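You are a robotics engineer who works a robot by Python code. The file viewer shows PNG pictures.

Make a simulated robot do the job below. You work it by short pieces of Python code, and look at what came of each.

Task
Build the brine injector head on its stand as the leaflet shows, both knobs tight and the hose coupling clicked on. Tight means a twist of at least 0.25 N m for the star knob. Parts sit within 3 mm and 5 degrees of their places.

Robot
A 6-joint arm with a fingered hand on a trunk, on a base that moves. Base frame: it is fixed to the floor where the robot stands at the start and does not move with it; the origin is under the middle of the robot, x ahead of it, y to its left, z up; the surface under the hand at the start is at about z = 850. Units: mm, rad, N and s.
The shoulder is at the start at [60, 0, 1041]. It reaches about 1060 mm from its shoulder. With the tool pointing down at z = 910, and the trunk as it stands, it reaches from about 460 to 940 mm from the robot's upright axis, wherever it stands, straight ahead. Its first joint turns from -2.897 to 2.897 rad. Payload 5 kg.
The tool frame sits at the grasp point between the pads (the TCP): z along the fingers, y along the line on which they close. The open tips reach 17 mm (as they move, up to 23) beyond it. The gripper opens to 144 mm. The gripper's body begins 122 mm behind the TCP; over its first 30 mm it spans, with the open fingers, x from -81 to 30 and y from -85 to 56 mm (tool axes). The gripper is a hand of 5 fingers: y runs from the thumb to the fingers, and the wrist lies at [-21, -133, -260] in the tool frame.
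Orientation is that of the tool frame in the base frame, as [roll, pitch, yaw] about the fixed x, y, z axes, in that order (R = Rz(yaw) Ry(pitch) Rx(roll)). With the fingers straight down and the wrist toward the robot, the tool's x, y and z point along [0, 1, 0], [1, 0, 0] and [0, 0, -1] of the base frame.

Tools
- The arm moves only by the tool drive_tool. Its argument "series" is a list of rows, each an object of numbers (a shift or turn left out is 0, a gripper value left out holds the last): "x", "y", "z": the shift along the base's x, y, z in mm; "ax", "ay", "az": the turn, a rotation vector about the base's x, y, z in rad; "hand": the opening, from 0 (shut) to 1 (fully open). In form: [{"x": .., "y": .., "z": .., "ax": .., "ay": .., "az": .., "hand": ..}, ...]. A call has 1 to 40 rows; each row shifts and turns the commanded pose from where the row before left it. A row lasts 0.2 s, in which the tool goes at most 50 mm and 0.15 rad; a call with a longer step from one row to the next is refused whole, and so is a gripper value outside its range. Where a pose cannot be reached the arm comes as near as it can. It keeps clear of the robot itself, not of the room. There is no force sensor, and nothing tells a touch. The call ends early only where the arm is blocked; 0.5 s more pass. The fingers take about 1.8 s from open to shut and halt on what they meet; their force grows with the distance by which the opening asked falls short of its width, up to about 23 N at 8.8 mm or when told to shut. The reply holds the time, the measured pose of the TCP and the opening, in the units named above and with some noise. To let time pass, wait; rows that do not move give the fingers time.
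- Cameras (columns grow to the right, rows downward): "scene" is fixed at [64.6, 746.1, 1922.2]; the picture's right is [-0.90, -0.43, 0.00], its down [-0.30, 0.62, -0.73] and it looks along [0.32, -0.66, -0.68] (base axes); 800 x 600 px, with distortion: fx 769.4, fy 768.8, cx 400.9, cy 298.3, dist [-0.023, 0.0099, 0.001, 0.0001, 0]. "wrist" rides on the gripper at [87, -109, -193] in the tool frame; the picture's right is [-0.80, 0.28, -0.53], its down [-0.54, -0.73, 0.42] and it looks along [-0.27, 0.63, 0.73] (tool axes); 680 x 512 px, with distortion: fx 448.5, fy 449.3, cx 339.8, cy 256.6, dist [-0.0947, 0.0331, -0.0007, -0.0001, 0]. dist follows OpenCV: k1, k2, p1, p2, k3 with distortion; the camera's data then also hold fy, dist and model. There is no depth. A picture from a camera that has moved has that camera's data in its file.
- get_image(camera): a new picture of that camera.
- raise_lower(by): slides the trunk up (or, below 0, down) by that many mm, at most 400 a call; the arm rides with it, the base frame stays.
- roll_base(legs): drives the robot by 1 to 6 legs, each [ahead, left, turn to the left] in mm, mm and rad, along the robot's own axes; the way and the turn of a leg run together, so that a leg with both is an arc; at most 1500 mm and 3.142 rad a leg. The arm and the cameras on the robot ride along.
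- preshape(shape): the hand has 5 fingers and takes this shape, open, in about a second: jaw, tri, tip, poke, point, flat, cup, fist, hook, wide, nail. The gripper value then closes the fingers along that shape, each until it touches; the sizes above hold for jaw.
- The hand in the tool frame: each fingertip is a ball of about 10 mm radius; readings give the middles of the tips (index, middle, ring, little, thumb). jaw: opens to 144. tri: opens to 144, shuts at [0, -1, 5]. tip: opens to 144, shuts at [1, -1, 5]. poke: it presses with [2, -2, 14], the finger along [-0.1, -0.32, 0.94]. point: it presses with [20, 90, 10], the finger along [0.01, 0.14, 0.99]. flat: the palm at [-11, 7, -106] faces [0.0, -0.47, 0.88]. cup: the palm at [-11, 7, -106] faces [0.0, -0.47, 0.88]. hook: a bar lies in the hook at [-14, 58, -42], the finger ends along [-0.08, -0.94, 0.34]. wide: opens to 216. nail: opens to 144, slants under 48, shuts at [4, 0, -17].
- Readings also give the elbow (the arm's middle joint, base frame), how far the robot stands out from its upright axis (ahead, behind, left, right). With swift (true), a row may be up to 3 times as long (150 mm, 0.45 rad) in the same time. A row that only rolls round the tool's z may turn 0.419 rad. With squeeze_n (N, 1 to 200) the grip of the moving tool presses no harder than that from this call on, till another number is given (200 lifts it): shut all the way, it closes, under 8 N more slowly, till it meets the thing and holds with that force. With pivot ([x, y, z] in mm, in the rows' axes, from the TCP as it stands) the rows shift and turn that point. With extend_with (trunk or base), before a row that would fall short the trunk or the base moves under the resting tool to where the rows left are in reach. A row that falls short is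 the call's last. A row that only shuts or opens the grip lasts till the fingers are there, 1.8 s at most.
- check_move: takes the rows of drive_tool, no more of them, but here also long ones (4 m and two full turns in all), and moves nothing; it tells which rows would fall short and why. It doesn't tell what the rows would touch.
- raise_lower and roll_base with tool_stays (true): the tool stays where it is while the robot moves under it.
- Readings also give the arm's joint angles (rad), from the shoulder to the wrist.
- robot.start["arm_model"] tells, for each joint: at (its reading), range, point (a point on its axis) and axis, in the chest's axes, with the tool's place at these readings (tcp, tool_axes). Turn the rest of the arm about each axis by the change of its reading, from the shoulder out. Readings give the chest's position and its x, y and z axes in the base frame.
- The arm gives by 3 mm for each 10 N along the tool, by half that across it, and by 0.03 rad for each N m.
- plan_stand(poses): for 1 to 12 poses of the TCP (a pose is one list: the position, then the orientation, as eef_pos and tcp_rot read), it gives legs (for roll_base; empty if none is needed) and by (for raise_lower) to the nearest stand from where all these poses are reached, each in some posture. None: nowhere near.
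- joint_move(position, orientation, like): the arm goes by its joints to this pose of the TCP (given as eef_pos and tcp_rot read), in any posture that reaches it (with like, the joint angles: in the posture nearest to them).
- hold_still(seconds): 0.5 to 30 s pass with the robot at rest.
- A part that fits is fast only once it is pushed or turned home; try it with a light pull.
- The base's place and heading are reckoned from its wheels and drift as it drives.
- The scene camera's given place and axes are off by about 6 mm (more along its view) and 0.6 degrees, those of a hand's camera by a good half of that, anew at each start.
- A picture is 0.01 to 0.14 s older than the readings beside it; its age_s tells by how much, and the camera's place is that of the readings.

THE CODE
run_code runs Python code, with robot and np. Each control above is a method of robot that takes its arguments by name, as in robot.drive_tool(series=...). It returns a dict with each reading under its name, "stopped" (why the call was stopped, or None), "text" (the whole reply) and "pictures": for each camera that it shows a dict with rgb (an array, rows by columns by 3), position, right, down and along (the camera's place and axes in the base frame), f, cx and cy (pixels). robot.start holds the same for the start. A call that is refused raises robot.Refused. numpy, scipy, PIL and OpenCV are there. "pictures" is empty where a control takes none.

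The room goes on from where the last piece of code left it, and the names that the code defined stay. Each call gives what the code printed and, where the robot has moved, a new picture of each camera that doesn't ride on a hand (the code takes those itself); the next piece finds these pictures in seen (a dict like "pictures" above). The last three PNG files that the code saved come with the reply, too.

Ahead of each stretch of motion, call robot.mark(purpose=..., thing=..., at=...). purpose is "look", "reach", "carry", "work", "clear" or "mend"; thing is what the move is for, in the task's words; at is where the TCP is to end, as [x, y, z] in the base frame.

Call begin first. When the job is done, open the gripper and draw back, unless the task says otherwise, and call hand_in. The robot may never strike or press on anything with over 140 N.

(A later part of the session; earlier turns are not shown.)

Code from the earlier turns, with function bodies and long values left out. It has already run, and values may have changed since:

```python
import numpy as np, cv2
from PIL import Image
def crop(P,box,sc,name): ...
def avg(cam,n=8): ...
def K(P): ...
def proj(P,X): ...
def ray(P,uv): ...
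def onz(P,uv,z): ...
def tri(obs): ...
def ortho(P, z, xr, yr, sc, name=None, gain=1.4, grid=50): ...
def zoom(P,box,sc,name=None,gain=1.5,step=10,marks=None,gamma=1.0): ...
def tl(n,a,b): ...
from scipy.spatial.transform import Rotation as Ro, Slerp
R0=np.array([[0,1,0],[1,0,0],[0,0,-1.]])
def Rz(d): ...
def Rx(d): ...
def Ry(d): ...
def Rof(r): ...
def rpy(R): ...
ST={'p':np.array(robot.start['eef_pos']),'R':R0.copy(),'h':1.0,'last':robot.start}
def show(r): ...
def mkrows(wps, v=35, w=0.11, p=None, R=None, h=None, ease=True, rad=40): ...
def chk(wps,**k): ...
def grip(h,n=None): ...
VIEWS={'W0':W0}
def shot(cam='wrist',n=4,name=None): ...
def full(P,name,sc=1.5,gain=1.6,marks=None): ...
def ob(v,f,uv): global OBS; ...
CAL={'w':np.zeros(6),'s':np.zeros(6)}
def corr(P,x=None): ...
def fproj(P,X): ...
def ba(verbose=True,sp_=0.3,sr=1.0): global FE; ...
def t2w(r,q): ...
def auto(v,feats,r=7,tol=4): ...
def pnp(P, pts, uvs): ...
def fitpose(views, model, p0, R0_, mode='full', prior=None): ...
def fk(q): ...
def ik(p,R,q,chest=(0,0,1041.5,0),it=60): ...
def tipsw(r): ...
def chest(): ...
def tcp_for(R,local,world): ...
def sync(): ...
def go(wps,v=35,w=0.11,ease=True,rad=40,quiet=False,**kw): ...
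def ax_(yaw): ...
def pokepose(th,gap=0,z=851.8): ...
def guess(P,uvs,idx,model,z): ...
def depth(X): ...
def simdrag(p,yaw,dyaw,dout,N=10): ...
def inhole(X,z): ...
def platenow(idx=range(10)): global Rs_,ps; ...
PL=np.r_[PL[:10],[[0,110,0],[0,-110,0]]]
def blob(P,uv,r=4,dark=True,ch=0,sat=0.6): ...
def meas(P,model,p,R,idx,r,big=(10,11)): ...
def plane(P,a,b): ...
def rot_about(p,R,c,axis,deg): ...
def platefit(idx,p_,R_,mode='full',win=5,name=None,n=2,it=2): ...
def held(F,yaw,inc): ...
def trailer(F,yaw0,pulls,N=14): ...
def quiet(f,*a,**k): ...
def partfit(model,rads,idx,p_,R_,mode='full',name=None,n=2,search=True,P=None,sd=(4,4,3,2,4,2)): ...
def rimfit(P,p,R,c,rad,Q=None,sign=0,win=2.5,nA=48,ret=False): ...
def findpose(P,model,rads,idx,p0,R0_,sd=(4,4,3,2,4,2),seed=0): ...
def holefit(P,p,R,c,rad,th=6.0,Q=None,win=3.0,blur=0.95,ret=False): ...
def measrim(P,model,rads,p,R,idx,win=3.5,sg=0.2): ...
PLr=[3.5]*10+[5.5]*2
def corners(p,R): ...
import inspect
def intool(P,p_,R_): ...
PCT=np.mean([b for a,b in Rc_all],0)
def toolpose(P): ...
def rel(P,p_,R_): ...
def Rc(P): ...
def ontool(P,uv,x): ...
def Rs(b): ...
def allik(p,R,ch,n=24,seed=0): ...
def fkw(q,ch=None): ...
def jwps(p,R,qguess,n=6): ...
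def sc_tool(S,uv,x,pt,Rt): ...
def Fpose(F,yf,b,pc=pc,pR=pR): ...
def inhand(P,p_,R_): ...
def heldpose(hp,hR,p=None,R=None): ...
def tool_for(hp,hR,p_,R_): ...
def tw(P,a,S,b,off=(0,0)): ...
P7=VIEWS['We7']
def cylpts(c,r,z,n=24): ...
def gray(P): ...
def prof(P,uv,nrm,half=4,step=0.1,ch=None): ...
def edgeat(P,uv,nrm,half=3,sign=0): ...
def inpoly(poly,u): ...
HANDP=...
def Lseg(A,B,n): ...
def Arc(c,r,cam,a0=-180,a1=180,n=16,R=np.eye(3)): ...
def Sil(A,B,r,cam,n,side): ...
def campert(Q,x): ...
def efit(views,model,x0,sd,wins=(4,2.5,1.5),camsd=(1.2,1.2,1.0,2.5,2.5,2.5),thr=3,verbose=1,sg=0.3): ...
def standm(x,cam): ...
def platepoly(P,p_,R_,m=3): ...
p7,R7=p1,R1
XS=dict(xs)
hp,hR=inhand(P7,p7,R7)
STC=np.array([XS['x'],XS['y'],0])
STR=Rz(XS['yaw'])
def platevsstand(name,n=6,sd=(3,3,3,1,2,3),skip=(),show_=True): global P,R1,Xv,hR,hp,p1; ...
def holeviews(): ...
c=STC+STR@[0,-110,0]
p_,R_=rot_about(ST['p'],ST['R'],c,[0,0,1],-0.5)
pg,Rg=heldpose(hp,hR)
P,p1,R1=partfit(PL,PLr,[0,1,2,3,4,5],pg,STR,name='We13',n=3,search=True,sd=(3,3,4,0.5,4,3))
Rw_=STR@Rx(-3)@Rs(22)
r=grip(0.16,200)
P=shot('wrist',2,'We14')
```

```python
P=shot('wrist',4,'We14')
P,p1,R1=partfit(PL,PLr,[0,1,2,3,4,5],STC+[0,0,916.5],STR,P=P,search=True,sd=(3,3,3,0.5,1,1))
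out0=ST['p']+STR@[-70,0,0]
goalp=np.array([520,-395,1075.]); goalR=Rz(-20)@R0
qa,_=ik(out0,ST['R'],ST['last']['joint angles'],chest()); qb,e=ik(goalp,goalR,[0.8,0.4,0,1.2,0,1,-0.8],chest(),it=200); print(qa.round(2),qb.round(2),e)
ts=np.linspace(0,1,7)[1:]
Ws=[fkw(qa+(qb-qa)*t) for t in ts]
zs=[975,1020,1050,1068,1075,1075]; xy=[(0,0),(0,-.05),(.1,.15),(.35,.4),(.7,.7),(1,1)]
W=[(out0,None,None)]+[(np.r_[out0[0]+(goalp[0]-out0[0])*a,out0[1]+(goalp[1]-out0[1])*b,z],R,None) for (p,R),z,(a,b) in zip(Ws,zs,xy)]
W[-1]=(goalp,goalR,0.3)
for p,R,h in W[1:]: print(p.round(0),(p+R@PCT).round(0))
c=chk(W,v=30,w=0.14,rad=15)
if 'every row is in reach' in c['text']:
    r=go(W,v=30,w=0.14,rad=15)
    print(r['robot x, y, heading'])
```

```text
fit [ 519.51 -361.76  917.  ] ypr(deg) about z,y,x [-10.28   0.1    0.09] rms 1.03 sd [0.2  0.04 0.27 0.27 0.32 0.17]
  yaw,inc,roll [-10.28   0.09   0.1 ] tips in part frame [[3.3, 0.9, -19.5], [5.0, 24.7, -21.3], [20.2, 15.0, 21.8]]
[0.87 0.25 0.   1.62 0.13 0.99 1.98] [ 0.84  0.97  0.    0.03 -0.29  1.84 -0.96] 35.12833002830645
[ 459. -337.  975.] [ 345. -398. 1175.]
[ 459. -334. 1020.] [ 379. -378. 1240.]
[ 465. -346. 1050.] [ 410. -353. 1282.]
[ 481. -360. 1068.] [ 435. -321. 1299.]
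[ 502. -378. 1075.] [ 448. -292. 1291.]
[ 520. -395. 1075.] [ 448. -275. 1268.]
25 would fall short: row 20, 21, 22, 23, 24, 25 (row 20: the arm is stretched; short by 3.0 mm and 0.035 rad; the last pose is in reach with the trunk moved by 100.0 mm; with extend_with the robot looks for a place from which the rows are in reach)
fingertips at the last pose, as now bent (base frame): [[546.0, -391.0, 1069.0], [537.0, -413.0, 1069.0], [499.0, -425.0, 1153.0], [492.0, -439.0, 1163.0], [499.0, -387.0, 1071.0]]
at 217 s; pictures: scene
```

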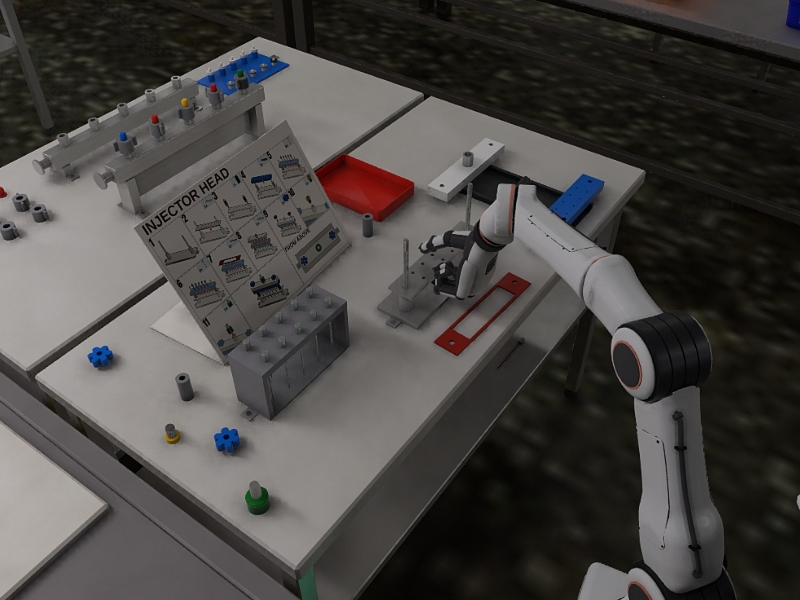

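```python
goalp=np.array([468,-335,990.]); goalR=Rz(-22)@R0
qb,e=ik(goalp,goalR,[0.8,0.4,0,1.2,0,1,-0.8],chest(),it=200); print(qa.round(2),qb.round(2),e)
Ws=[fkw(qa+(qb-qa)*t) for t in ts]
zs=[955,975,985,990,990,990]; xo=[-6,-10,-10,-6,0,0]
W=[(out0,None,None)]+[(np.r_[out0[:2]+(goalp[:2]-out0[:2])*t+[dx,0],z],R,None) for (p,R),z,t,dx in zip(Ws,zs,ts,xo)]
W[-1]=(goalp,goalR,0.3)
HP=np.array([(12,22,15),(-12,22,15),(0,-23,15),(12,47,-17),(-12,50,-17),(-10,68,-48),(17,55,-52),(0,-55,-30),(-75,20,-60),(-82,50,-120),(34,50,-120),(30,-85,-130),(87,-109,-193)])
for p,R,h in W[1:]:
    X=(p+HP@R.T-STC)@STR; low=X[X[:,2]<1045]
    print(p.round(0),'min dist to rods',np.hypot(low[:,0],np.abs(low[:,1])-110).min().round(0),'lowest',X[:,2].min().round(0),'max n',X[:,0].max().round(0))
c=chk(W,v=30,w=0.14,rad=15)
if 'every row is in reach' in c['text']:
    r=go(W,v=30,w=0.14,rad=15)
    r=robot.raise_lower(by=100); ST['p']=ST['p']+[0,0,100]; show(r)
    print(r['robot x, y, heading'],r['chest position'])
```

```text
[0.87 0.25 0.   1.62 0.13 0.99 1.98] [ 0.83  0.43  0.    1.09 -0.03  1.22 -0.85] 0.019085608406797
[ 455. -337.  955.] min dist to rods 96.0 lowest 914.0 max n -48.0
[ 452. -336.  975.] min dist to rods 94.0 lowest 943.0 max n -52.0
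[ 454. -336.  985.] min dist to rods 82.0 lowest 958.0 max n -46.0
[ 459. -336.  990.] min dist to rods 64.0 lowest 966.0 max n -32.0
[ 467. -335.  990.] min dist to rods 68.0 lowest 971.0 max n -6.0
[ 468. -335.  990.] min dist to rods 88.0 lowest 975.0 max n 10.0
25 every row is in reach
fingertips at the last pose, as now bent (base frame): [[494.0, -331.0, 984.0], [485.0, -354.0, 984.0], [446.0, -364.0, 1068.0], [439.0, -378.0, 1078.0], [448.0, -326.0, 986.0]]
t 222.6 pos [ 467.9 -334.   990.3] err [-0.1  1.   0.3] rot err mrad [ 0.9 -8.5 -1.8] w 41.4 stop None
  tips [[13.5, 30.8, 6.1], [-13.6, 30.6, 5.7], [-36.6, -10.0, -78.0], [-50.6, -11.6, -87.0], [0.1, -32.6, 4.4]] q [0.827, 0.424, 0.0, 1.11, -0.021, 1.204, -0.852]
t 224.4 pos [ 469.5 -334.3 1089.6] err [ 1.5  0.7 -0.4] rot err mrad [ 1.1 -5.4  1.2] w 41.4 stop None
  tips [[13.5, 30.8, 6.1], [-13.6, 30.6, 5.7], [-36.6, -10.0, -78.0], [-50.6, -11.6, -87.0], [0.1, -32.6, 4.4]] q [0.826, 0.426, 0.0, 1.103, -0.026, 1.21, -0.852]
[-126.2, 128.7, 0.005] [-125.0, 127.5, 987.2]
at 224 s; pictures: scene
```

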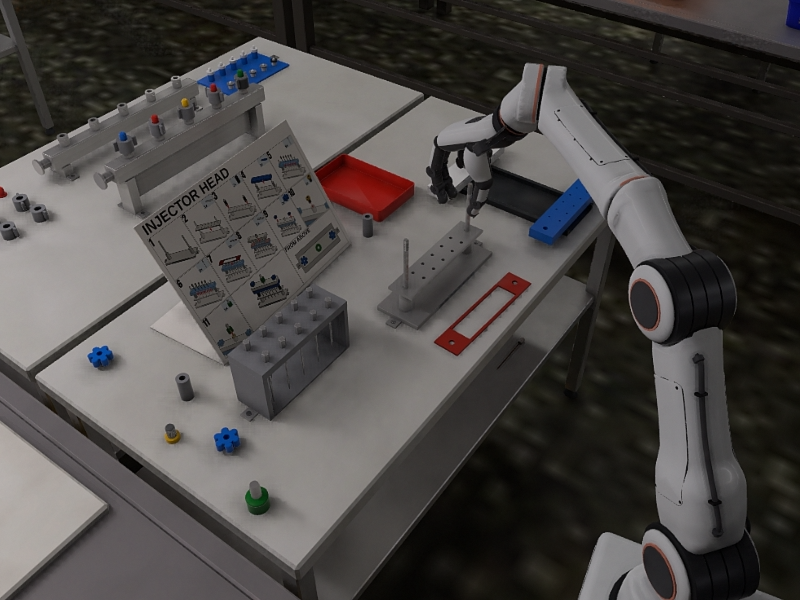

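```python
KP={'sp2':([720,-445,890],-15),'sp1':([797,111,890],20),'rodL':([538,-253,1085],-10),'rodR':([500,-469,1085],-20),'blue':([336,-695,880],-10),'blueup':([336,-695,1070],-10),'nfar':([686,54,1135],-10),'nlow':([613,-96,985],-10),'st':([519,-361,1135],-10),'gask':([394,-322,866],-13),'lid':([604,-745,880],-10),'lidup':([570,-600,1080],-10),'k1':([667,169,875],20),'str':([765,196,870],25),'cpl':([556,243,880],30)}
for ch_ in [(-40,-200,987,0),(-60,-200,987,0),(-40,-240,987,0)]:
    print(ch_); o=[]
    for k,(p,yw) in KP.items():
        q=np.array([-np.arctan2(p[1]-ch_[1],p[0]-ch_[0]),0.2,0,1.5,0,1,-0.5]); q,e=ik(np.array(p,float),Rz(yw)@R0,q,ch_,it=150); o.append('%s q2 %.2f q4 %.2f q6 %.2f e%.0f'%(k,q[1],q[3],q[5],e))
    print('  '+' | '.join(o))
```

```text
(-40, -200, 987, 0)
  sp2 q2 0.55 q4 1.41 q6 0.63 e0 | sp1 q2 0.86 q4 0.90 q6 0.86 e0 | rodL q2 -0.18 q4 1.84 q6 0.98 e0 | rodR q2 -0.08 q4 1.74 q6 1.01 e0 | blue q2 0.32 q4 1.77 q6 0.99 e0 | blueup q2 0.21 q4 1.44 q6 1.41 e0 | nfar q2 0.46 q4 0.94 q6 1.44 e0 | nlow q2 0.08 q4 1.81 q6 0.79 e0 | st q2 -0.14 q4 1.68 q6 1.15 e0 | gask q2 -0.37 q4 2.56 q6 0.40 e0 | lid q2 0.87 q4 0.91 q6 1.07 e0 | lidup q2 0.37 q4 1.20 q6 1.23 e0 | k1 q2 0.56 q4 1.44 q6 0.60 e0 | str q2 0.90 q4 0.89 q6 0.83 e0 | cpl q2 0.42 q4 1.63 q6 0.54 e0
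(-60, -200, 987, 0)
  sp2 q2 0.60 q4 1.33 q6 0.67 e0 | sp1 q2 0.95 q4 0.75 q6 0.93 e0 | rodL q2 -0.13 q4 1.79 q6 0.98 e0 | rodR q2 -0.03 q4 1.69 q6 1.00 e0 | blue q2 0.34 q4 1.74 q6 0.97 e0 | blueup q2 0.23 q4 1.41 q6 1.40 e0 | nfar q2 0.54 q4 0.82 q6 1.48 e0 | nlow q2 0.14 q4 1.74 q6 0.80 e0 | st q2 -0.09 q4 1.63 q6 1.14 e0 | gask q2 -0.31 q4 2.51 q6 0.37 e0 | lid q2 0.93 q4 0.81 q6 1.10 e0 | lidup q2 0.42 q4 1.13 q6 1.24 e0 | k1 q2 0.61 q4 1.36 q6 0.63 e0 | str q2 0.99 q4 0.73 q6 0.91 e0 | cpl q2 0.46 q4 1.57 q6 0.55 e0
(-40, -240, 987, 0)
  sp2 q2 0.51 q4 1.48 q6 0.60 e0 | sp1 q2 0.93 q4 0.78 q6 0.92 e0 | rodL q2 -0.19 q4 1.85 q6 0.99 e0 | rodR q2 -0.14 q4 1.80 q6 0.99 e0 | blue q2 0.23 q4 1.90 q6 0.94 e0 | blueup q2 0.10 q4 1.57 q6 1.37 e0 | nfar q2 0.54 q4 0.82 q6 1.52 e0 | nlow q2 0.11 q4 1.77 q6 0.84 e0 | st q2 -0.18 q4 1.72 q6 1.13 e0 | gask q2 -0.43 q4 2.57 q6 0.38 e23 | lid q2 0.75 q4 1.11 q6 0.96 e0 | lidup q2 0.28 q4 1.32 q6 1.17 e0 | k1 q2 0.62 q4 1.34 q6 0.66 e0 | str q2 0.99 q4 0.72 q6 0.92 e0 | cpl q2 0.49 q4 1.53 q6 0.59 e0
at 224 s; pictures: none, as the robot has not moved
```

```python
robot.mark(purpose='reach',thing='spacer',at=[718,-440,890])
r=robot.roll_base(legs=[[70,-329,0]],tool_stays=True); show(r); print(r['robot x, y, heading'],r['chest position'])
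P=shot('wrist',4,'Wf1'); full(P,'w.png',1.6,1.5,marks=fproj(corr(P),np.array([STC+STR@x+[0,0,917] for x in PL]+[[720,-445,896]])))
```

```text
t 231.6 pos [ 468.2 -331.7 1092.2] err [0.2 3.3 2.2] rot err mrad [-1.  -7.8  5.2] w 41.9 stop None
  tips [[13.5, 30.8, 6.1], [-13.6, 30.6, 5.7], [-36.6, -10.0, -78.0], [-50.6, -11.6, -87.0], [0.1, -32.6, 4.4]] q [0.307, -0.297, 0.0, 1.93, -0.328, 1.002, -0.164]
[-51.2, -201.1, 0.009] [-56.1, -200.3, 987.5]
at 232 s; pictures: scene, w.png
```

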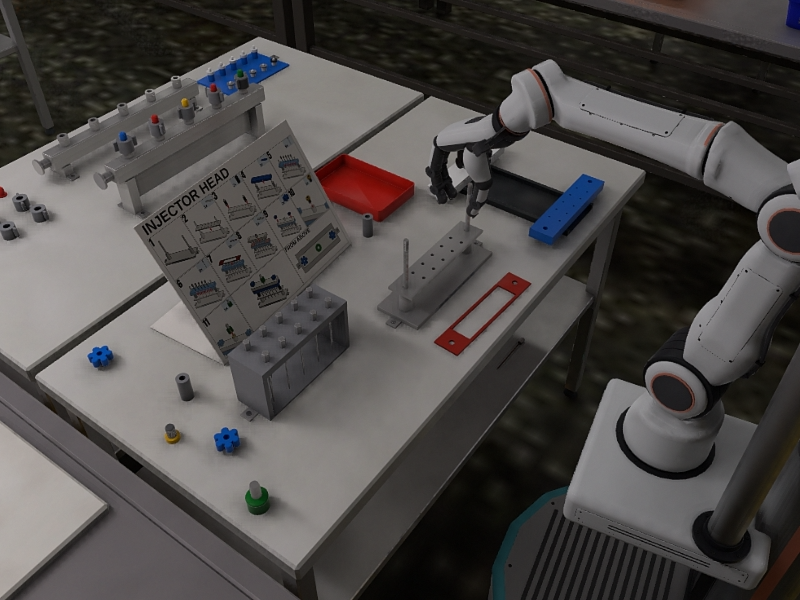

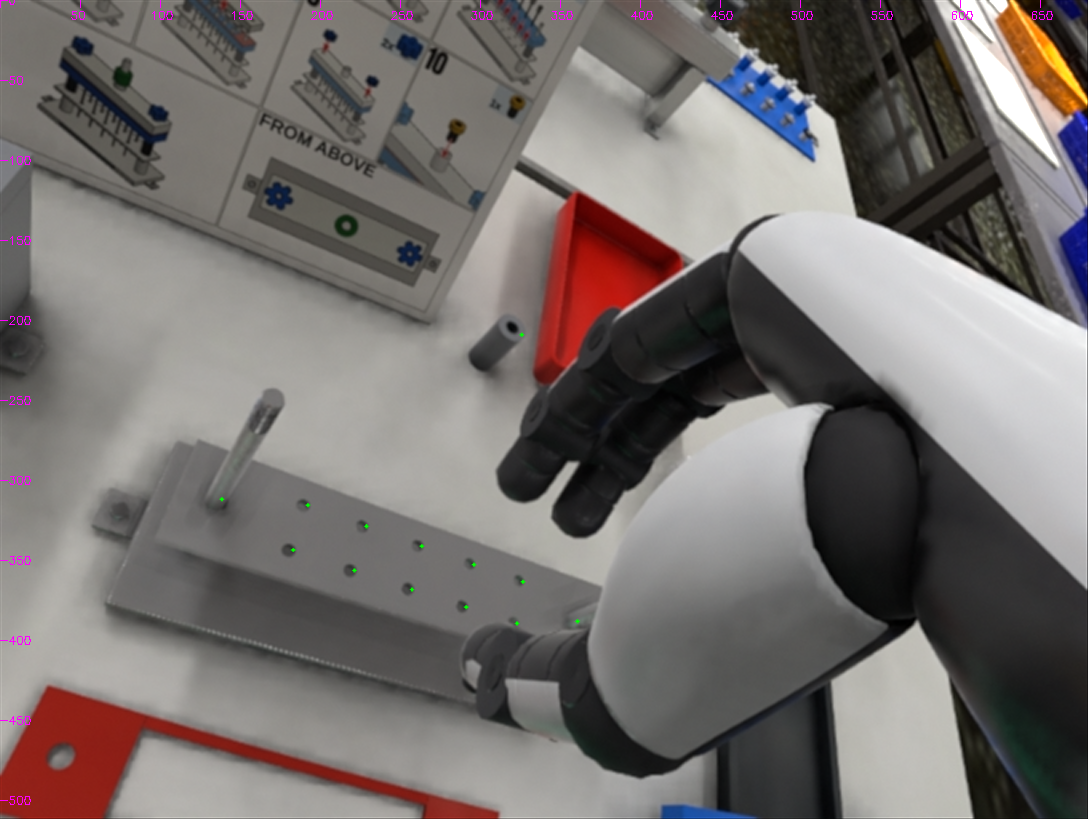

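```python
def stand2(x,cam):
    m=standm(x,cam); R=Rz(x['yaw']); c=np.array([x['x'],x['y'],0]); W=lambda n,s,z:c+R@[n,s,z]; zp=x['zp']
    for k in list(m):
        if k.startswith(('col','rim')): del m[k]
    for k,s in(('L',110),('R',-110)):
        for sd_ in(-1,1): m['rod%s%d'%(k,sd_)]=Sil(W(0,s,x.get('zr0',940)),W(0,s,x['zt']-28),x['rr'],cam,10,sd_)
        m['top'+k]=Arc(W(0,s,x['zt']),x['rt'],cam,110,250,8)
    for i in range(10): m['hole%d'%i]=Arc(W(PL[i][0],PL[i][1],zp),3.5,cam,-180,180,8)
    m['pfar']=Lseg(W(28,-95,zp),W(28,95,zp),16)
    return m
XS.update(zp=917,rt=4.3,zt=1033.5)
Vf=dict(P=P,mask=[HANDP+[-6,0]],fix=True,skip=('bfar','bR'))
XS2,o=efit([Vf],stand2,XS,dict(x=5,y=5,yaw=1,zt=2,zp=2,zb=2),wins=(4,2.5,1.5),verbose=2)
def spm(x,cam):
    c=np.array([x['sx'],x['sy'],x['sz']]); m={'otop':Arc(c,x['sr'],cam,-180,180,20),'bore':Arc(c,x['sb'],cam,-180,180,12)}
    for s in(-1,1): m['side%d'%s]=Sil(c-[0,0,3],c-[0,0,x['sh']-6],x['sr'],cam,8,s)
    m['bot']=Arc(c-[0,0,x['sh']],x['sr'],cam,-70,70,8)
    return m
for k,uv in [('We8',(196.5,344)),('We13',(137,445.5)),('We14',(118.5,446)),('Wf1',(320,204))]: print(k,onz(corr(VIEWS[k]),uv,897).round(1))
c0=onz(corr(VIEWS['We14']),(118.5,446),897)[0]
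xsp,o2=efit([dict(P=VIEWS[k]) for k in('We8','We13','We14','Wf1')],spm,dict(sx=c0[0],sy=c0[1],sz=897,sr=10,sb=5.5,sh=45),dict(sx=5,sy=5,sz=4,sr=2,sb=1,sh=4),wins=(5,3,1.5),camsd=(1.5,1.5,1,3,3,3))
ims=[]
for k,oo in zip(('We8','We13','We14','Wf1'),o2):
    u=oo['u'].mean(0).round().astype(int); ims.append(zoom(VIEWS[k],(u[0]-40,u[1]-40,u[0]+40,u[1]+40),5,gain=1.8,marks=oo['u'],step=0))
Image.fromarray(np.hstack(ims)).save('w.png')
```

```text
view 0 [0. 0. 0. 0. 0. 0.] topL:8/-0.05 rodL-1:10/0.50 rodL1:10/-0.55 bnear:25/0.01 bL:9/-0.20 hole2:8/0.35 hole3:6/0.25 hole4:8/0.30 hole5:8/0.20 hole6:8/0.20 hole7:8/0.26 hole8:8/0.19 hole9:8/0.30 pfar:14/0.10
  x 518.43±0.11, y -358.37±0.07, yaw -9.64±0.04, zt 1033.45±0.28, zb 858.10±0.59, zp 917.03±0.26
We8 [[ 725.2 -441.1  897. ]]
We13 [[ 727.9 -439.6  897. ]]
We14 [[ 727.5 -440.   897. ]]
Wf1 [[ 723.5 -436.1  897. ]]
  view 0 n 56 mad 0.2 [ 0.4  0.6  0.4  2.1 -0.8  0.9]
  view 1 n 55 mad 0.1 [ 0.5 -0.9 -0.1  2.7  1.7 -1.1]
  view 2 n 55 mad 0.1 [ 0.3  0.  -0.1  3.   3.   0.1]
  view 3 n 31 mad 0.27 [-1.2  0.2 -0.2  0.5  2.6 -0.8]
  sx 725.82±2.47, sy -439.54±1.11, sz 897.90±1.95, sr 11.83±0.09, sb 5.13±0.07, sh 50.71±0.40
at 232 s; pictures: w.png
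```

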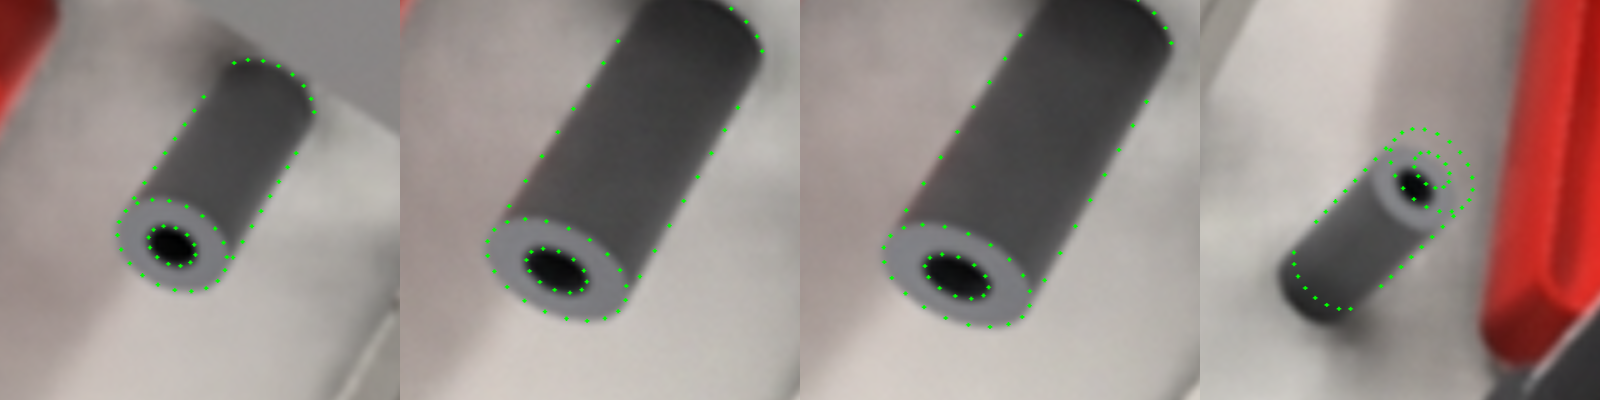

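```python
XS2.update(zb=860)
STC=np.array([XS2['x'],XS2['y'],0]); STR=Rz(XS2['yaw'])
SP=dict(sx=0,sy=0,sz=902,sr=11.8,sb=5.2,sh=50)
def fitsp(P,c0,mask=None,sdz=None,wins=(6,3,1.5),skip=()):
    x0=dict(SP,sx=c0[0],sy=c0[1]); sd=dict(sx=6,sy=6)
    if sdz: sd['sz']=sdz
    x,o=efit([dict(P=P,fix=True,mask=[] if mask is None else mask,skip=skip)],spm,x0,sd,wins=wins); return np.array([x['sx'],x['sy'],x['sz']]),o[0]
c2,o=fitsp(VIEWS['Wf1'],onz(corr(VIEWS['Wf1']),(320,204),902)[0],sdz=2)
print('bin corner',onz(corr(VIEWS['Wf1']),(338,238),853).round(0),onz(corr(VIEWS['Wf1']),(361,120),888).round(0),'leaflet',onz(corr(VIEWS['Wf1']),(268,200),853).round(0))
sync(); ST['p']-=[0.7,0.7,0]; ST['R']=Ro.from_rotvec([0,-0.004,0.003]).as_matrix()@Rz(-22)@R0
Rg=Rz(-15)@R0
gp=tcp_for(Rg,[0,2,5.5],[c2[0],c2[1],890])
r=go([([610,-385,1060],Rz(-18)@R0,0.33),(gp+[-4,0,75],Rg,0.33),(gp+[0,0,45],Rg,0.33)],v=38)
P=shot('wrist',4,'Wf2'); c2b,o=fitsp(P,c2,mask=[HANDP],sdz=1)
zoom(P,(200,200,420,460),4,'w.png',gain=1.8,marks=o['u'],step=20)
```

```text
view 0 n 53 mad 0.28 [0. 0. 0. 0. 0. 0.]
  sx 722.68±1.01, sy -435.86±0.71, sz 897.13±1.27
bin corner [[ 715. -490.  853.]] [[ 919. -516.  888.]] leaflet [[ 739. -386.  853.]]
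t 234.7 pos [ 724.7 -435.2  937.9] err [ 3.95  0.14 -2.6 ] rot err mrad [ 1.9 -8.4  2. ] w 46.6 stop None
  tips [[13.9, 33.7, 6.1], [-12.9, 33.2, 6.6], [-36.6, -10.0, -78.0], [-50.6, -11.6, -87.0], [-1.4, -35.1, 4.0]] q [0.374, 0.545, 0.0, 1.293, -0.091, 0.761, -0.365]
  view 0 n 32 mad 0.29 [0. 0. 0. 0. 0. 0.]
  sx 720.24±0.22, sy -437.65±0.28, sz 902.55±0.67
at 235 s; pictures: scene, w.png
```

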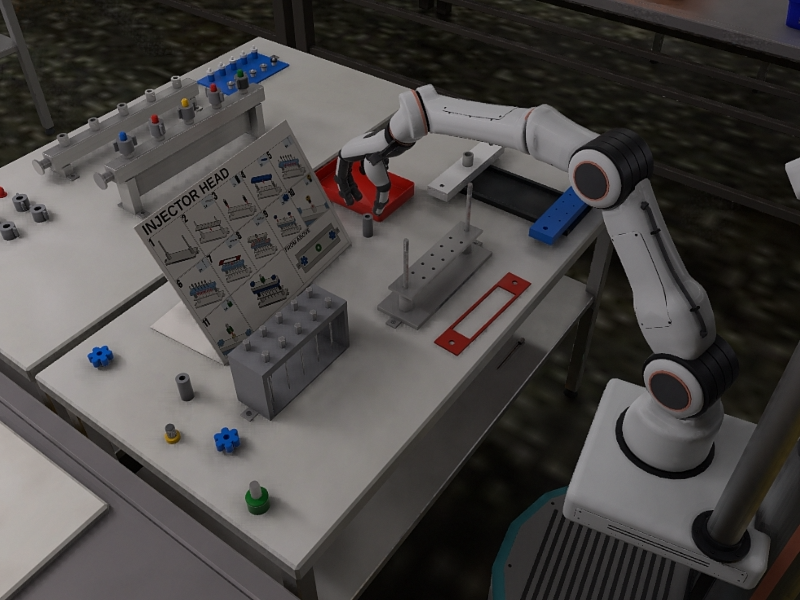

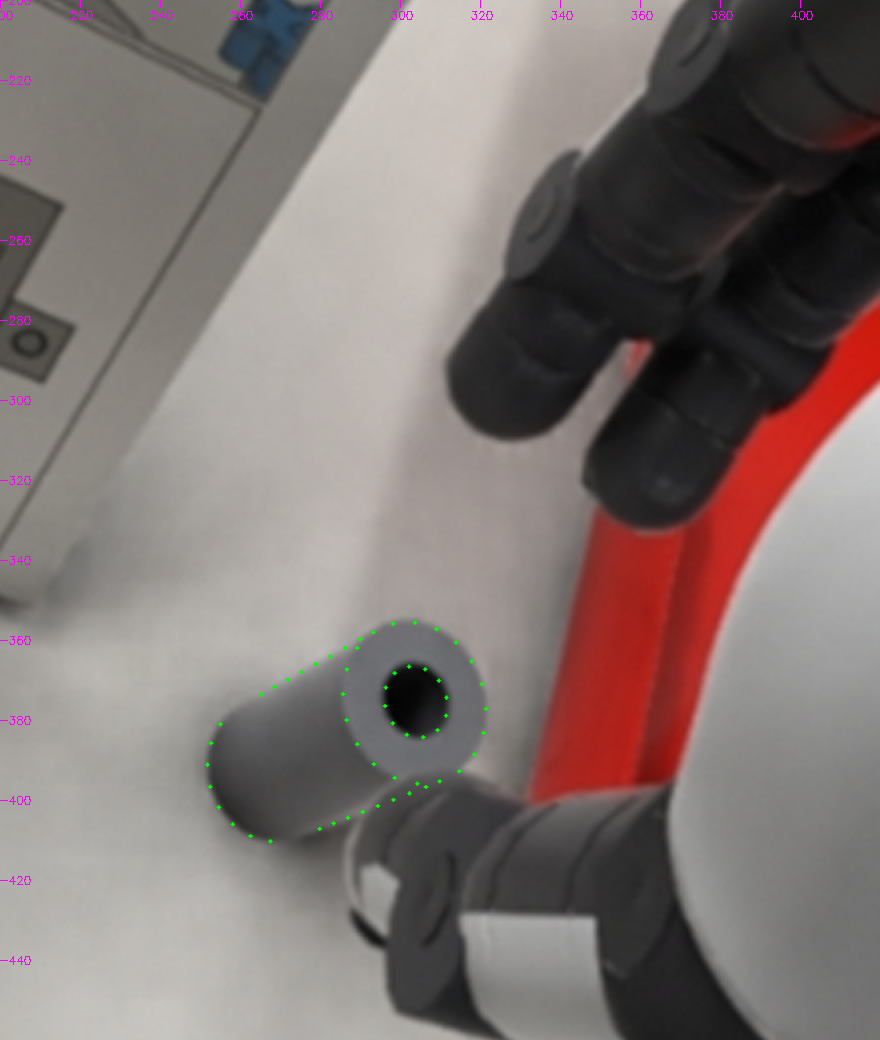

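```python
def aim(P,p,R=None):
    pt,Rt=toolpose(P); cp,cR=P['cmd']
    return (cp+(np.array(p,float)-pt), cR if R is None else R@Rt.T@cR)
gp=tcp_for(Rg,[0,2,5.5],[c2b[0],c2b[1],c2b[2]-13])
r=go([aim(P,gp,Rg)],v=20)
r=grip(0.0,12)
robot.mark(purpose='carry',thing='spacer',at=[500,-467,960])
r=go([(ST['p']+[0,0,40],None)],v=20)
P=shot('wrist',4,'Wf3')
def spm2(x,cam):
    R=Ro.from_rotvec(np.radians([x['ax'],x['ay'],0])).as_matrix(); c=np.array([x['sx'],x['sy'],x['sz']]); d=R[:,2]
    m={'otop':Arc(c,x['sr'],cam,-180,180,24,R),'bore':Arc(c,x['sb'],cam,-180,180,14,R)}
    for s in(-1,1): m['side%d'%s]=Sil(c-3*d,c-(x['sh']-3)*d,x['sr'],cam,12,s)
    m['bot']=Arc(c-x['sh']*d,x['sr'],cam,-80,80,10,R)
    return m
pt,Rt=toolpose(P); c0=pt+Rt@[0,2,-7.5]
x,o=efit([dict(P=P,fix=True)],spm2,dict(SP,sx=c0[0],sy=c0[1],sz=c0[2],ax=0,ay=0),dict(sx=3,sy=3,sz=2,ax=3,ay=3),wins=(5,3,1.5),verbose=2)
zoom(P,(250,270,400,420),6,'w.png',gain=2.2,marks=o[0]['u'],step=20)
```

```text
t 236.0 pos [ 718.7 -436.5  893.6] err [ 2.55 -0.52 -2.8 ] rot err mrad [-2.6 -4.6  4.5] w 46.6 stop None
  tips [[13.9, 33.7, 6.1], [-12.9, 33.2, 6.6], [-36.6, -10.0, -78.0], [-50.6, -11.6, -87.0], [-1.4, -35.1, 4.0]] q [0.375, 0.567, 0.0, 1.368, -0.054, 0.656, -0.354]
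t 238.1 pos [ 718.7 -436.5  893.7] err [ 2.55 -0.52 -2.7 ] rot err mrad [-2.6 -4.6  3.5] w 11.3 stop None
  tips [[12.6, 11.1, 5.3], [-12.6, 15.4, 5.1], [-35.9, -9.9, -84.6], [-50.7, -10.8, -94.0], [-0.7, -20.8, 3.7]] q [0.375, 0.567, 0.0, 1.368, -0.054, 0.656, -0.353]
t 239.2 pos [ 716.9 -435.3  935.6] err [ 0.75  0.68 -0.8 ] rot err mrad [-5.1 -6.2  3.5] w 11.1 stop None
  tips [[12.6, 11.1, 5.3], [-12.6, 15.4, 5.1], [-35.9, -6.6, -92.9], [-52.4, -7.3, -99.3], [-0.7, -20.8, 3.7]] q [0.374, 0.534, 0.0, 1.314, -0.096, 0.757, -0.363]
  view 0 [0. 0. 0. 0. 0. 0.] otop:22/0.03 bore:14/-0.21 side-1:5/0.53 side1:12/0.15 bot:9/-0.17
  sx 716.23±0.22, sy -434.34±0.29, sz 945.11±0.47, ax -0.96±0.16, ay 1.34±0.14
at 239 s; pictures: scene, w.png
```

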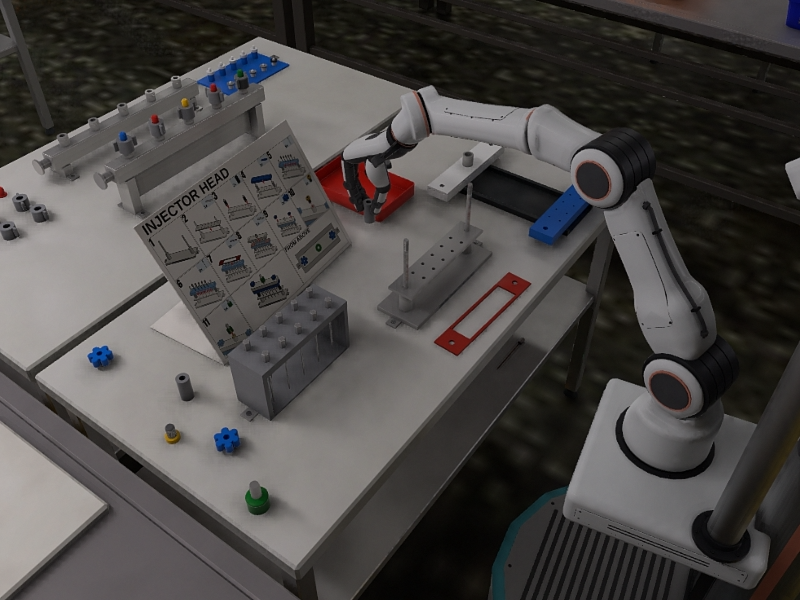

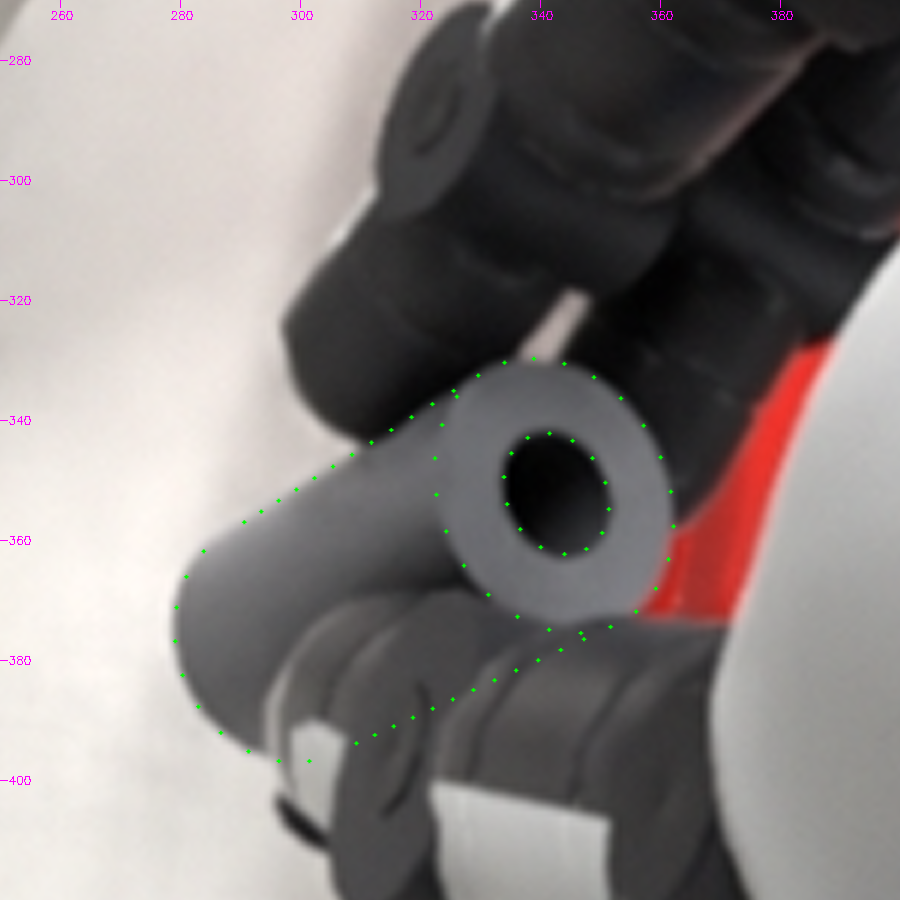

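```python
THM=np.array([(291,397),(294,381),(308,367),(330,364),(345,371),(385,369),(385,430),(291,430)])
def fitheld(P,hp,hR,sd=dict(sx=2,sy=2,sz=1,ax=2,ay=2),mask=None,wins=(4,2,1.5),verbose=1):
    pt,Rt=toolpose(P); c0=pt+Rt@hp; d=Rt@hR[:,2]
    x,o=efit([dict(P=P,fix=True,mask=[THM] if mask is None else mask)],spm2,dict(SP,sx=c0[0],sy=c0[1],sz=c0[2],ax=-np.degrees(d[1]),ay=np.degrees(d[0])),sd,wins=wins,verbose=verbose)
    return np.array([x['sx'],x['sy'],x['sz']]),Ro.from_rotvec(np.radians([x['ax'],x['ay'],0])).as_matrix(),o[0]
c1,R1,o=fitheld(P,np.array([0,0,-8.5]),R0.T); hp,hR=inhand(P,c1,R1); print(hp)
def upright(hR,Rnom):
    d=Rnom@hR[:,2]; a=np.cross(d,[0,0,1]); return Ro.from_rotvec(a).as_matrix()@Rnom
Rt_=upright(hR,Rz(-15)@R0); rodR=STC+STR@[0,-110,XS2['zt']]; rodL=STC+STR@[0,110,XS2['zt']]
tp=rodR+[0,0,58]-Rt_@hp; cp,cR=aim(P,tp,Rt_)
r=go([([690,-440,1040],None),(cp+[40,6,22],cR),(cp,cR)],v=35)
def locstand(P,mask,model=None,X=None,skip=(),verbose=1,wins=(5,2.5,1.5)):
    _,o=efit([dict(P=P,mask=mask,skip=skip,camsd=(2.5,2.5,1.5,3,3,3))],model or stand2,X or XS2,{},wins=wins,verbose=verbose); o=o[0]
    M=Ro.from_rotvec(o['d'][3:]/1000).as_matrix(); a=corr(P)['position']; b=o['Q']['position']
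    return (lambda X:b+M@(X-a)),M,o
P=shot('wrist',5,'Wf4'); c1,R1,o=fitheld(P,hp,hR); hp,hR=inhand(P,c1,R1); print(hp)
spoly=cv2.convexHull(o['u'].astype(np.float32))[:,0]; spoly=spoly.mean(0)+(spoly-spoly.mean(0))*1.12
T,M,o2=locstand(P,[HANDP,spoly,THM],verbose=2)
print('bottom minus rod top',T(c1-50*R1[:,2])-rodR,'axis',M@R1[:,2])
full(P,'w.png',1.8,1.6,marks=np.vstack([o['u'][o['ok']],o2['u'][o2['ok']],fproj(o2['Q'],cylpts(rodR,4.3,rodR[2],12))]))
```

```text
view 0 n 50 mad 0.2 [0. 0. 0. 0. 0. 0.]
  sx 716.11±0.22, sy -434.28±0.29, sz 945.22±0.46, ax -0.97±0.16, ay 1.17±0.15
[  1.3   -2.8  -10.08]
t 242.5 pos [ 502.5 -468.  1079.9] err [ 2.24  0.36 -2.75] rot err mrad [ 0.9 -0.2  5.8] w 11.4 stop None
  tips [[12.6, 11.1, 5.3], [-13.1, 14.2, 5.1], [-35.9, -6.6, -92.9], [-53.7, -7.2, -100.1], [-0.7, -20.8, 3.7]] q [0.634, -0.023, 0.0, 1.695, 0.033, 1.021, -0.756]
  view 0 n 49 mad 0.2 [0. 0. 0. 0. 0. 0.]
  sx 499.94±0.24, sy -466.09±0.29, sz 1091.50±0.50, ax 0.82±0.16, ay -0.78±0.16
[  1.33  -2.87 -10.83]
  view 0 [-3.1  1.9 -1.8 -4.5 -7.4 -0. ] rodR-1:10/0.90 rodR1:9/-0.09 bfar:26/-0.16 bnear:19/0.38 bR:6/0.39 hole0:8/0.10 hole1:8/0.18 hole2:8/0.12 hole3:8/0.21 hole4:8/0.15 hole5:8/0.25 hole6:8/0.15 hole7:8/0.19 hole8:8/0.20 pfar:15/-0.91
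  
bottom minus rod top [-0.82  2.33  7.37] axis [-0.02 -0.01  1.  ]
at 243 s; pictures: scene, w.png
```

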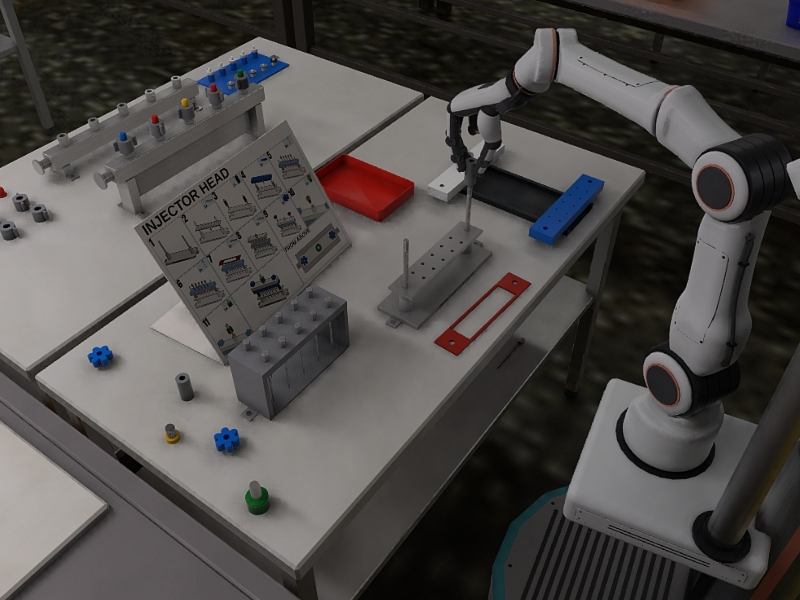

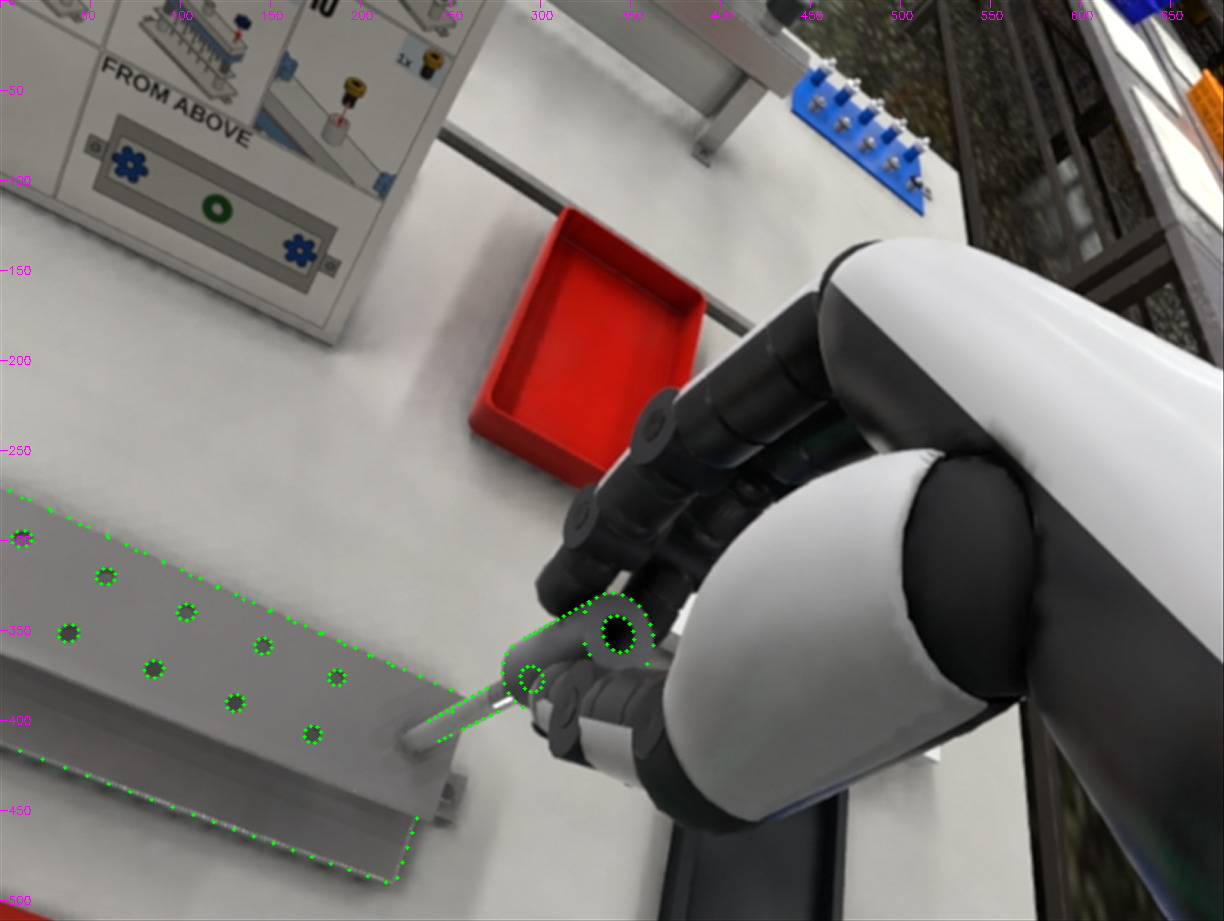

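```python
import time
src=inspect.getsource(efit).replace("Z=campert(Qs[j],cd(X,j)); v=views[j];","v=views[j]; Z=campert(v['cam'](xd(X),Qs[j]) if 'cam' in v else Qs[j],cd(X,j));")
exec(src); EFIT_SRC=src
def heye(x,Q):
    R=Rc(Q).T; Z=dict(Q); Z['position']=Q['position']+R@[x['ex'],x['ey'],x['ez']]; Z['right'],Z['down'],Z['along']=(R@Ro.from_rotvec(np.array([x['rx'],x['ry'],x['rz']])/1000).as_matrix()).T; return Z
def heye_old(x,Q):
    Z=heye(x,Q); M=Rz(x['oyaw']); c=np.array([519,-360,0]); Z['position']=c+M@(Z['position']-c)+[x['ox'],x['oy'],0]
    for k in('right','down','along'): Z[k]=M@Z[k]
    return Z
def stand3(x,cam):
    m=standm(x,cam); R=Rz(x['yaw']); c=np.array([x['x'],x['y'],0]); W=lambda n,s,z:c+R@[n,s,z]; zp=x['zp']
    for k in list(m):
        if k.startswith(('col','rim')): del m[k]
    for k,s in(('L',110),('R',-110)):
        for sd_ in(-1,1): m['rod%s%d'%(k,sd_)]=Sil(W(0,s,x.get('zr0',940)),W(0,s,x['zt']-28),x['rr'],cam,10,sd_)
        m['top'+k]=Arc(W(0,s,x['zt']),x['rt'],cam,110,250,8)
    Rp=Rz(x['pyaw']); Wp=lambda n,s,z:W(*(Rp@[n,s,0]+[x['pn'],x['ps'],z]))
    for i in range(10): m['hole%d'%i]=Arc(Wp(PL[i][0],PL[i][1],zp),x['rh'],cam,-180,180,8)
    m['pfar']=Lseg(Wp(x['pw'],-95,zp),Wp(x['pw'],95,zp),16)
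    return m
x0=dict(XS2,zb=861,pn=0,ps=0,pyaw=0,rh=3.4,pw=28,ex=0,ey=0,ez=0,rx=0,ry=0,rz=0,ox=-0.5,oy=2.5,oyaw=0.3,rt=4.3)
def ppoly(k):
    Pk=VIEWS[k]; pt,Rt=toolpose(Pk); hp0,hR0=inhand(P7,p7,R7); return platepoly(Pk,pt+Rt@hp0,Rt@hR0,m=5)
views=[dict(P=VIEWS[k],mask=[HANDP,ppoly(k)],cam=heye_old,model=standm,skip=('rimf',)) for k in('We6','We7','We8')]
views.append(dict(P=VIEWS['We14'],mask=[HANDP,(platepoly(VIEWS['We14'],np.array([519.5,-361.8,917]),Rz(-10.2)),('hole','pfar','rod','top'))],cam=heye_old))
views.append(dict(P=VIEWS['Wf1'],mask=[HANDP+[-6,0]],cam=heye,skip=('bfar','bR')))
views.append(dict(P=VIEWS['Wf4'],mask=[HANDP,spoly,THM],cam=heye,skip=('bfar',)))
t0=time.time()
XJ,oj=efit(views,stand3,x0,dict(x=3,y=3,yaw=.5,zt=2,zc=2,zb=2,zp=2,rr=.3,rc=.3,hw=.5,hl=.5,pn=.4,ps=.4,pyaw=.2,rh=.2,pw=.3,ex=1,ey=1,ez=1.5,rx=3,ry=3,rz=3,ox=3,oy=3,oyaw=.4),wins=(4,2,1.5),verbose=2,camsd=(1.3,1.3,.8,2,2,2))
print(time.time()-t0)
zoom(P,(210,340,330,440),9,'w.png',gain=2,step=20)
```

```text
view 0 [ 0.2 -0.1 -0.2  0.9 -0.2  2. ] colL-1:6/0.02 colL1:6/-0.16 rimL:5/0.32 rodR-1:2/-0.12 colR-1:6/0.18 rimR:5/-0.14 bfar:12/0.09 bnear:21/-0.01 bR:2/-0.23 bL:6/0.11
  view 1 [-0.6 -0.3  0.6 -0.4 -1.9 -0.3] topR:8/-0.01 rodR-1:12/-0.28 colR-1:6/0.02 rodR1:12/0.10 colR1:5/-0.05 rimR:6/-0.01 bfar:24/-0.06 bnear:24/-0.00 bR:8/-0.06
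  view 2 [ 0.6 -0.1 -0.4  1.6 -1.1 -1.2] rodR-1:7/0.55 colR-1:5/-0.20 rodR1:8/0.78 colR1:6/-0.27 rimR:5/0.27 bfar:16/-0.09 bnear:18/0.00 bR:14/0.11
  view 3 [-0.   0.4  0.1 -0.6  2.1 -0.6] rodL-1:3/-0.01 rodL1:4/0.42 rodR-1:10/0.05 rodR1:9/-0.10 bnear:14/-0.08 bR:6/0.49 hole0:8/-0.15 hole1:8/-0.10 hole2:8/-0.20 hole3:8/-0.09 hole4:8/-0.10 pfar:9/0.01
  view 4 [-0.2  0.2  0.6  0.  -2.2  0.3] topL:8/-0.00 rodL-1:10/0.19 rodL1:10/-0.45 bnear:24/0.02 bL:9/-0.19 hole2:8/0.20 hole3:6/0.20 hole4:8/0.19 hole5:8/0.10 hole6:8/0.04 hole7:8/0.09 hole8:8/0.04 hole9:8/0.08 pfar:14/0.10
  view 5 [-0.2  0.  -0.9 -0.6 -0.3 -0.1] rodR-1:10/0.49 rodR1:10/-0.19 bnear:19/0.10 bR:5/0.11 hole0:8/-0.01 hole1:8/-0.01 hole2:8/-0.01 hole3:8/0.09 hole4:8/-0.06 hole5:8/0.09 hole6:8/-0.10 hole7:8/-0.00 hole8:8/-0.05 pfar:15/-0.70
  x 519.17±1.09, y -358.69±1.09, yaw -9.76±0.11, zt 1033.66±0.80, zc 912.09±0.86, zb 861.37±0.83, rr 4.77±0.02, rc 13.11±0.06, hw 49.69±0.07, hl 139.83±0.10, zp 916.25±0.82, pn 0.88±0.12, ps -0.64±0.07, pyaw -0.09±0.04, rh 3.37±0.02, pw 28.10±0.06, ex -0.52±0.75, ey 0.49±0.66, ez 0.17±0.96, rx 0.62±1.01, ry 3.56±1.24, rz 3.62±1.59, ox 0.50±1.41, oy 1.73±1.74, oyaw 0.27±0.12
37.14615178108215
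at 243 s; pictures: w.png
```

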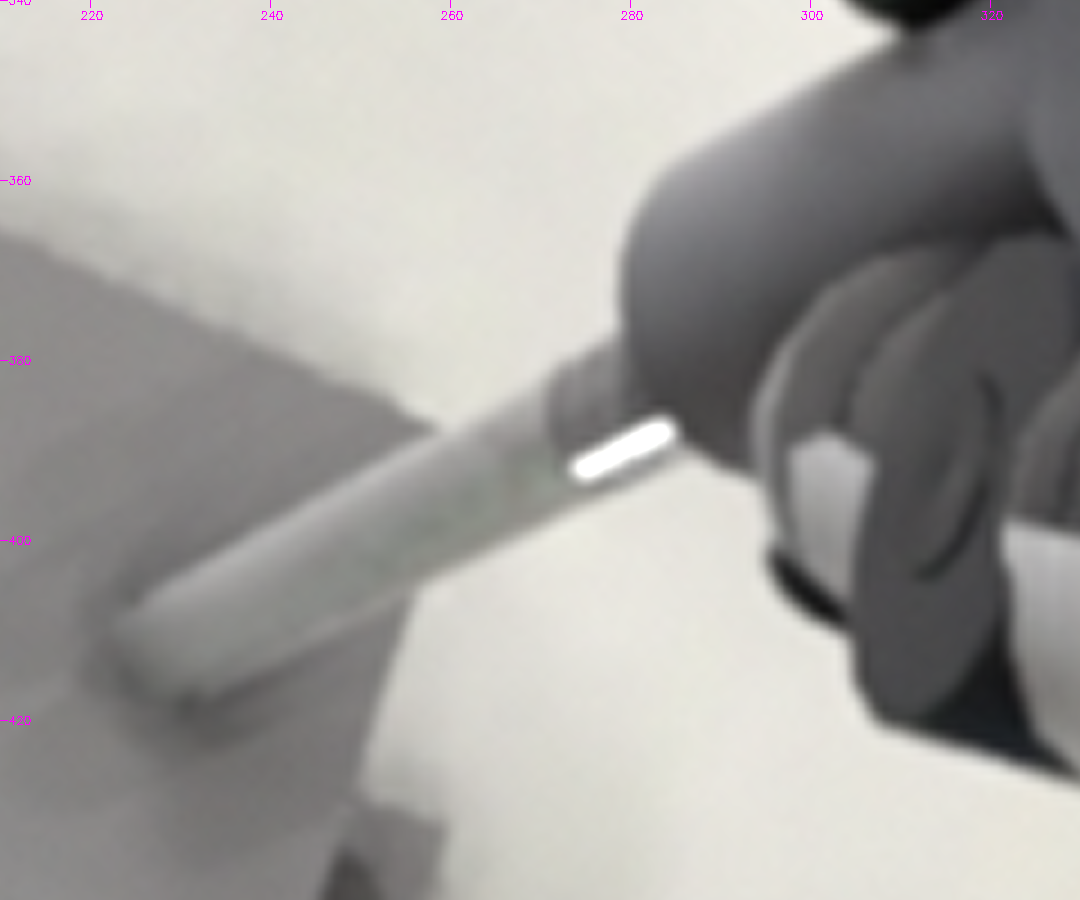

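```python
print(len(CAL['w']),np.round(CAL['w'],1))
CALW0=np.array(CAL['w']).copy(); w=np.array(CAL['w'],float); w[:6]+=[XJ[k] for k in('ex','ey','ez','rx','ry','rz')]; CAL['w']=w
XS3=dict(XJ); STC=np.array([XJ['x'],XJ['y'],0]); STR=Rz(XJ['yaw']); rodR=STC+STR@[0,-110,XJ['zt']]; rodL=STC+STR@[0,110,XJ['zt']]
def spcheck(P,rod,skip=('bfar',),show_=True,verbose=0):
    global hp,hR,c1,R1
    c1,R1,o=fitheld(P,hp,hR,verbose=verbose); hp,hR=inhand(P,c1,R1)
    spoly=cv2.convexHull(o['u'].astype(np.float32))[:,0]; spoly=spoly.mean(0)+(spoly-spoly.mean(0))*1.12
    T,M,o2=locstand(P,[HANDP,spoly,THM],model=stand3,X=XS3,skip=skip,verbose=1)
    e=T(c1-50*R1[:,2])-rod; print('in hand',hp.round(1),'bottom minus rod top',e.round(2),'axis',(M@R1[:,2]).round(3))
    if show_: zoom(P,(180,290,400,450),5,'w.png',gain=1.9,step=20,marks=np.vstack([o['u'][o['ok']],o2['u'][o2['ok']],fproj(o2['Q'],cylpts(rod,4.3,rod[2],12))]))
    return e
e=spcheck(P,rodR)
r=go([(ST['p']-[e[0],e[1],e[2]-2.5],None)],v=4)
P=shot('wrist',4,'Wf5'); e=spcheck(P,rodR)
```

```text
6 [-0.1 -0.8 -0.6 -0.6 -1.2 -5.8]
  view 0 n 131 mad 0.1 [-0.2  0.2 -1.  -1.1 -0.6 -0.3]
  
in hand [  1.2  -3.2 -10.9] bottom minus rod top [-0.21  1.46  7.17] axis [-0.02 -0.01  1.  ]
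t 243.3 pos [ 503.  -468.4 1076.4] err [ 2.54  1.42 -1.58] rot err mrad [ 0.4 -2.2  5.8] w 11.4 stop None
  tips [[12.6, 11.1, 5.3], [-13.1, 14.2, 5.1], [-35.9, -6.6, -92.9], [-53.7, -7.2, -100.1], [-0.7, -20.8, 3.7]] q [0.635, -0.021, 0.0, 1.703, 0.04, 1.011, -0.757]
  view 0 n 131 mad 0.1 [ 0.6  1.3 -0.1 -0.6 -0.1 -1.2]
  
in hand [  1.2  -3.  -11. ] bottom minus rod top [-0.62  1.    3.34] axis [-0.   -0.01  1.  ]
at 243 s; pictures: scene, w.png
```

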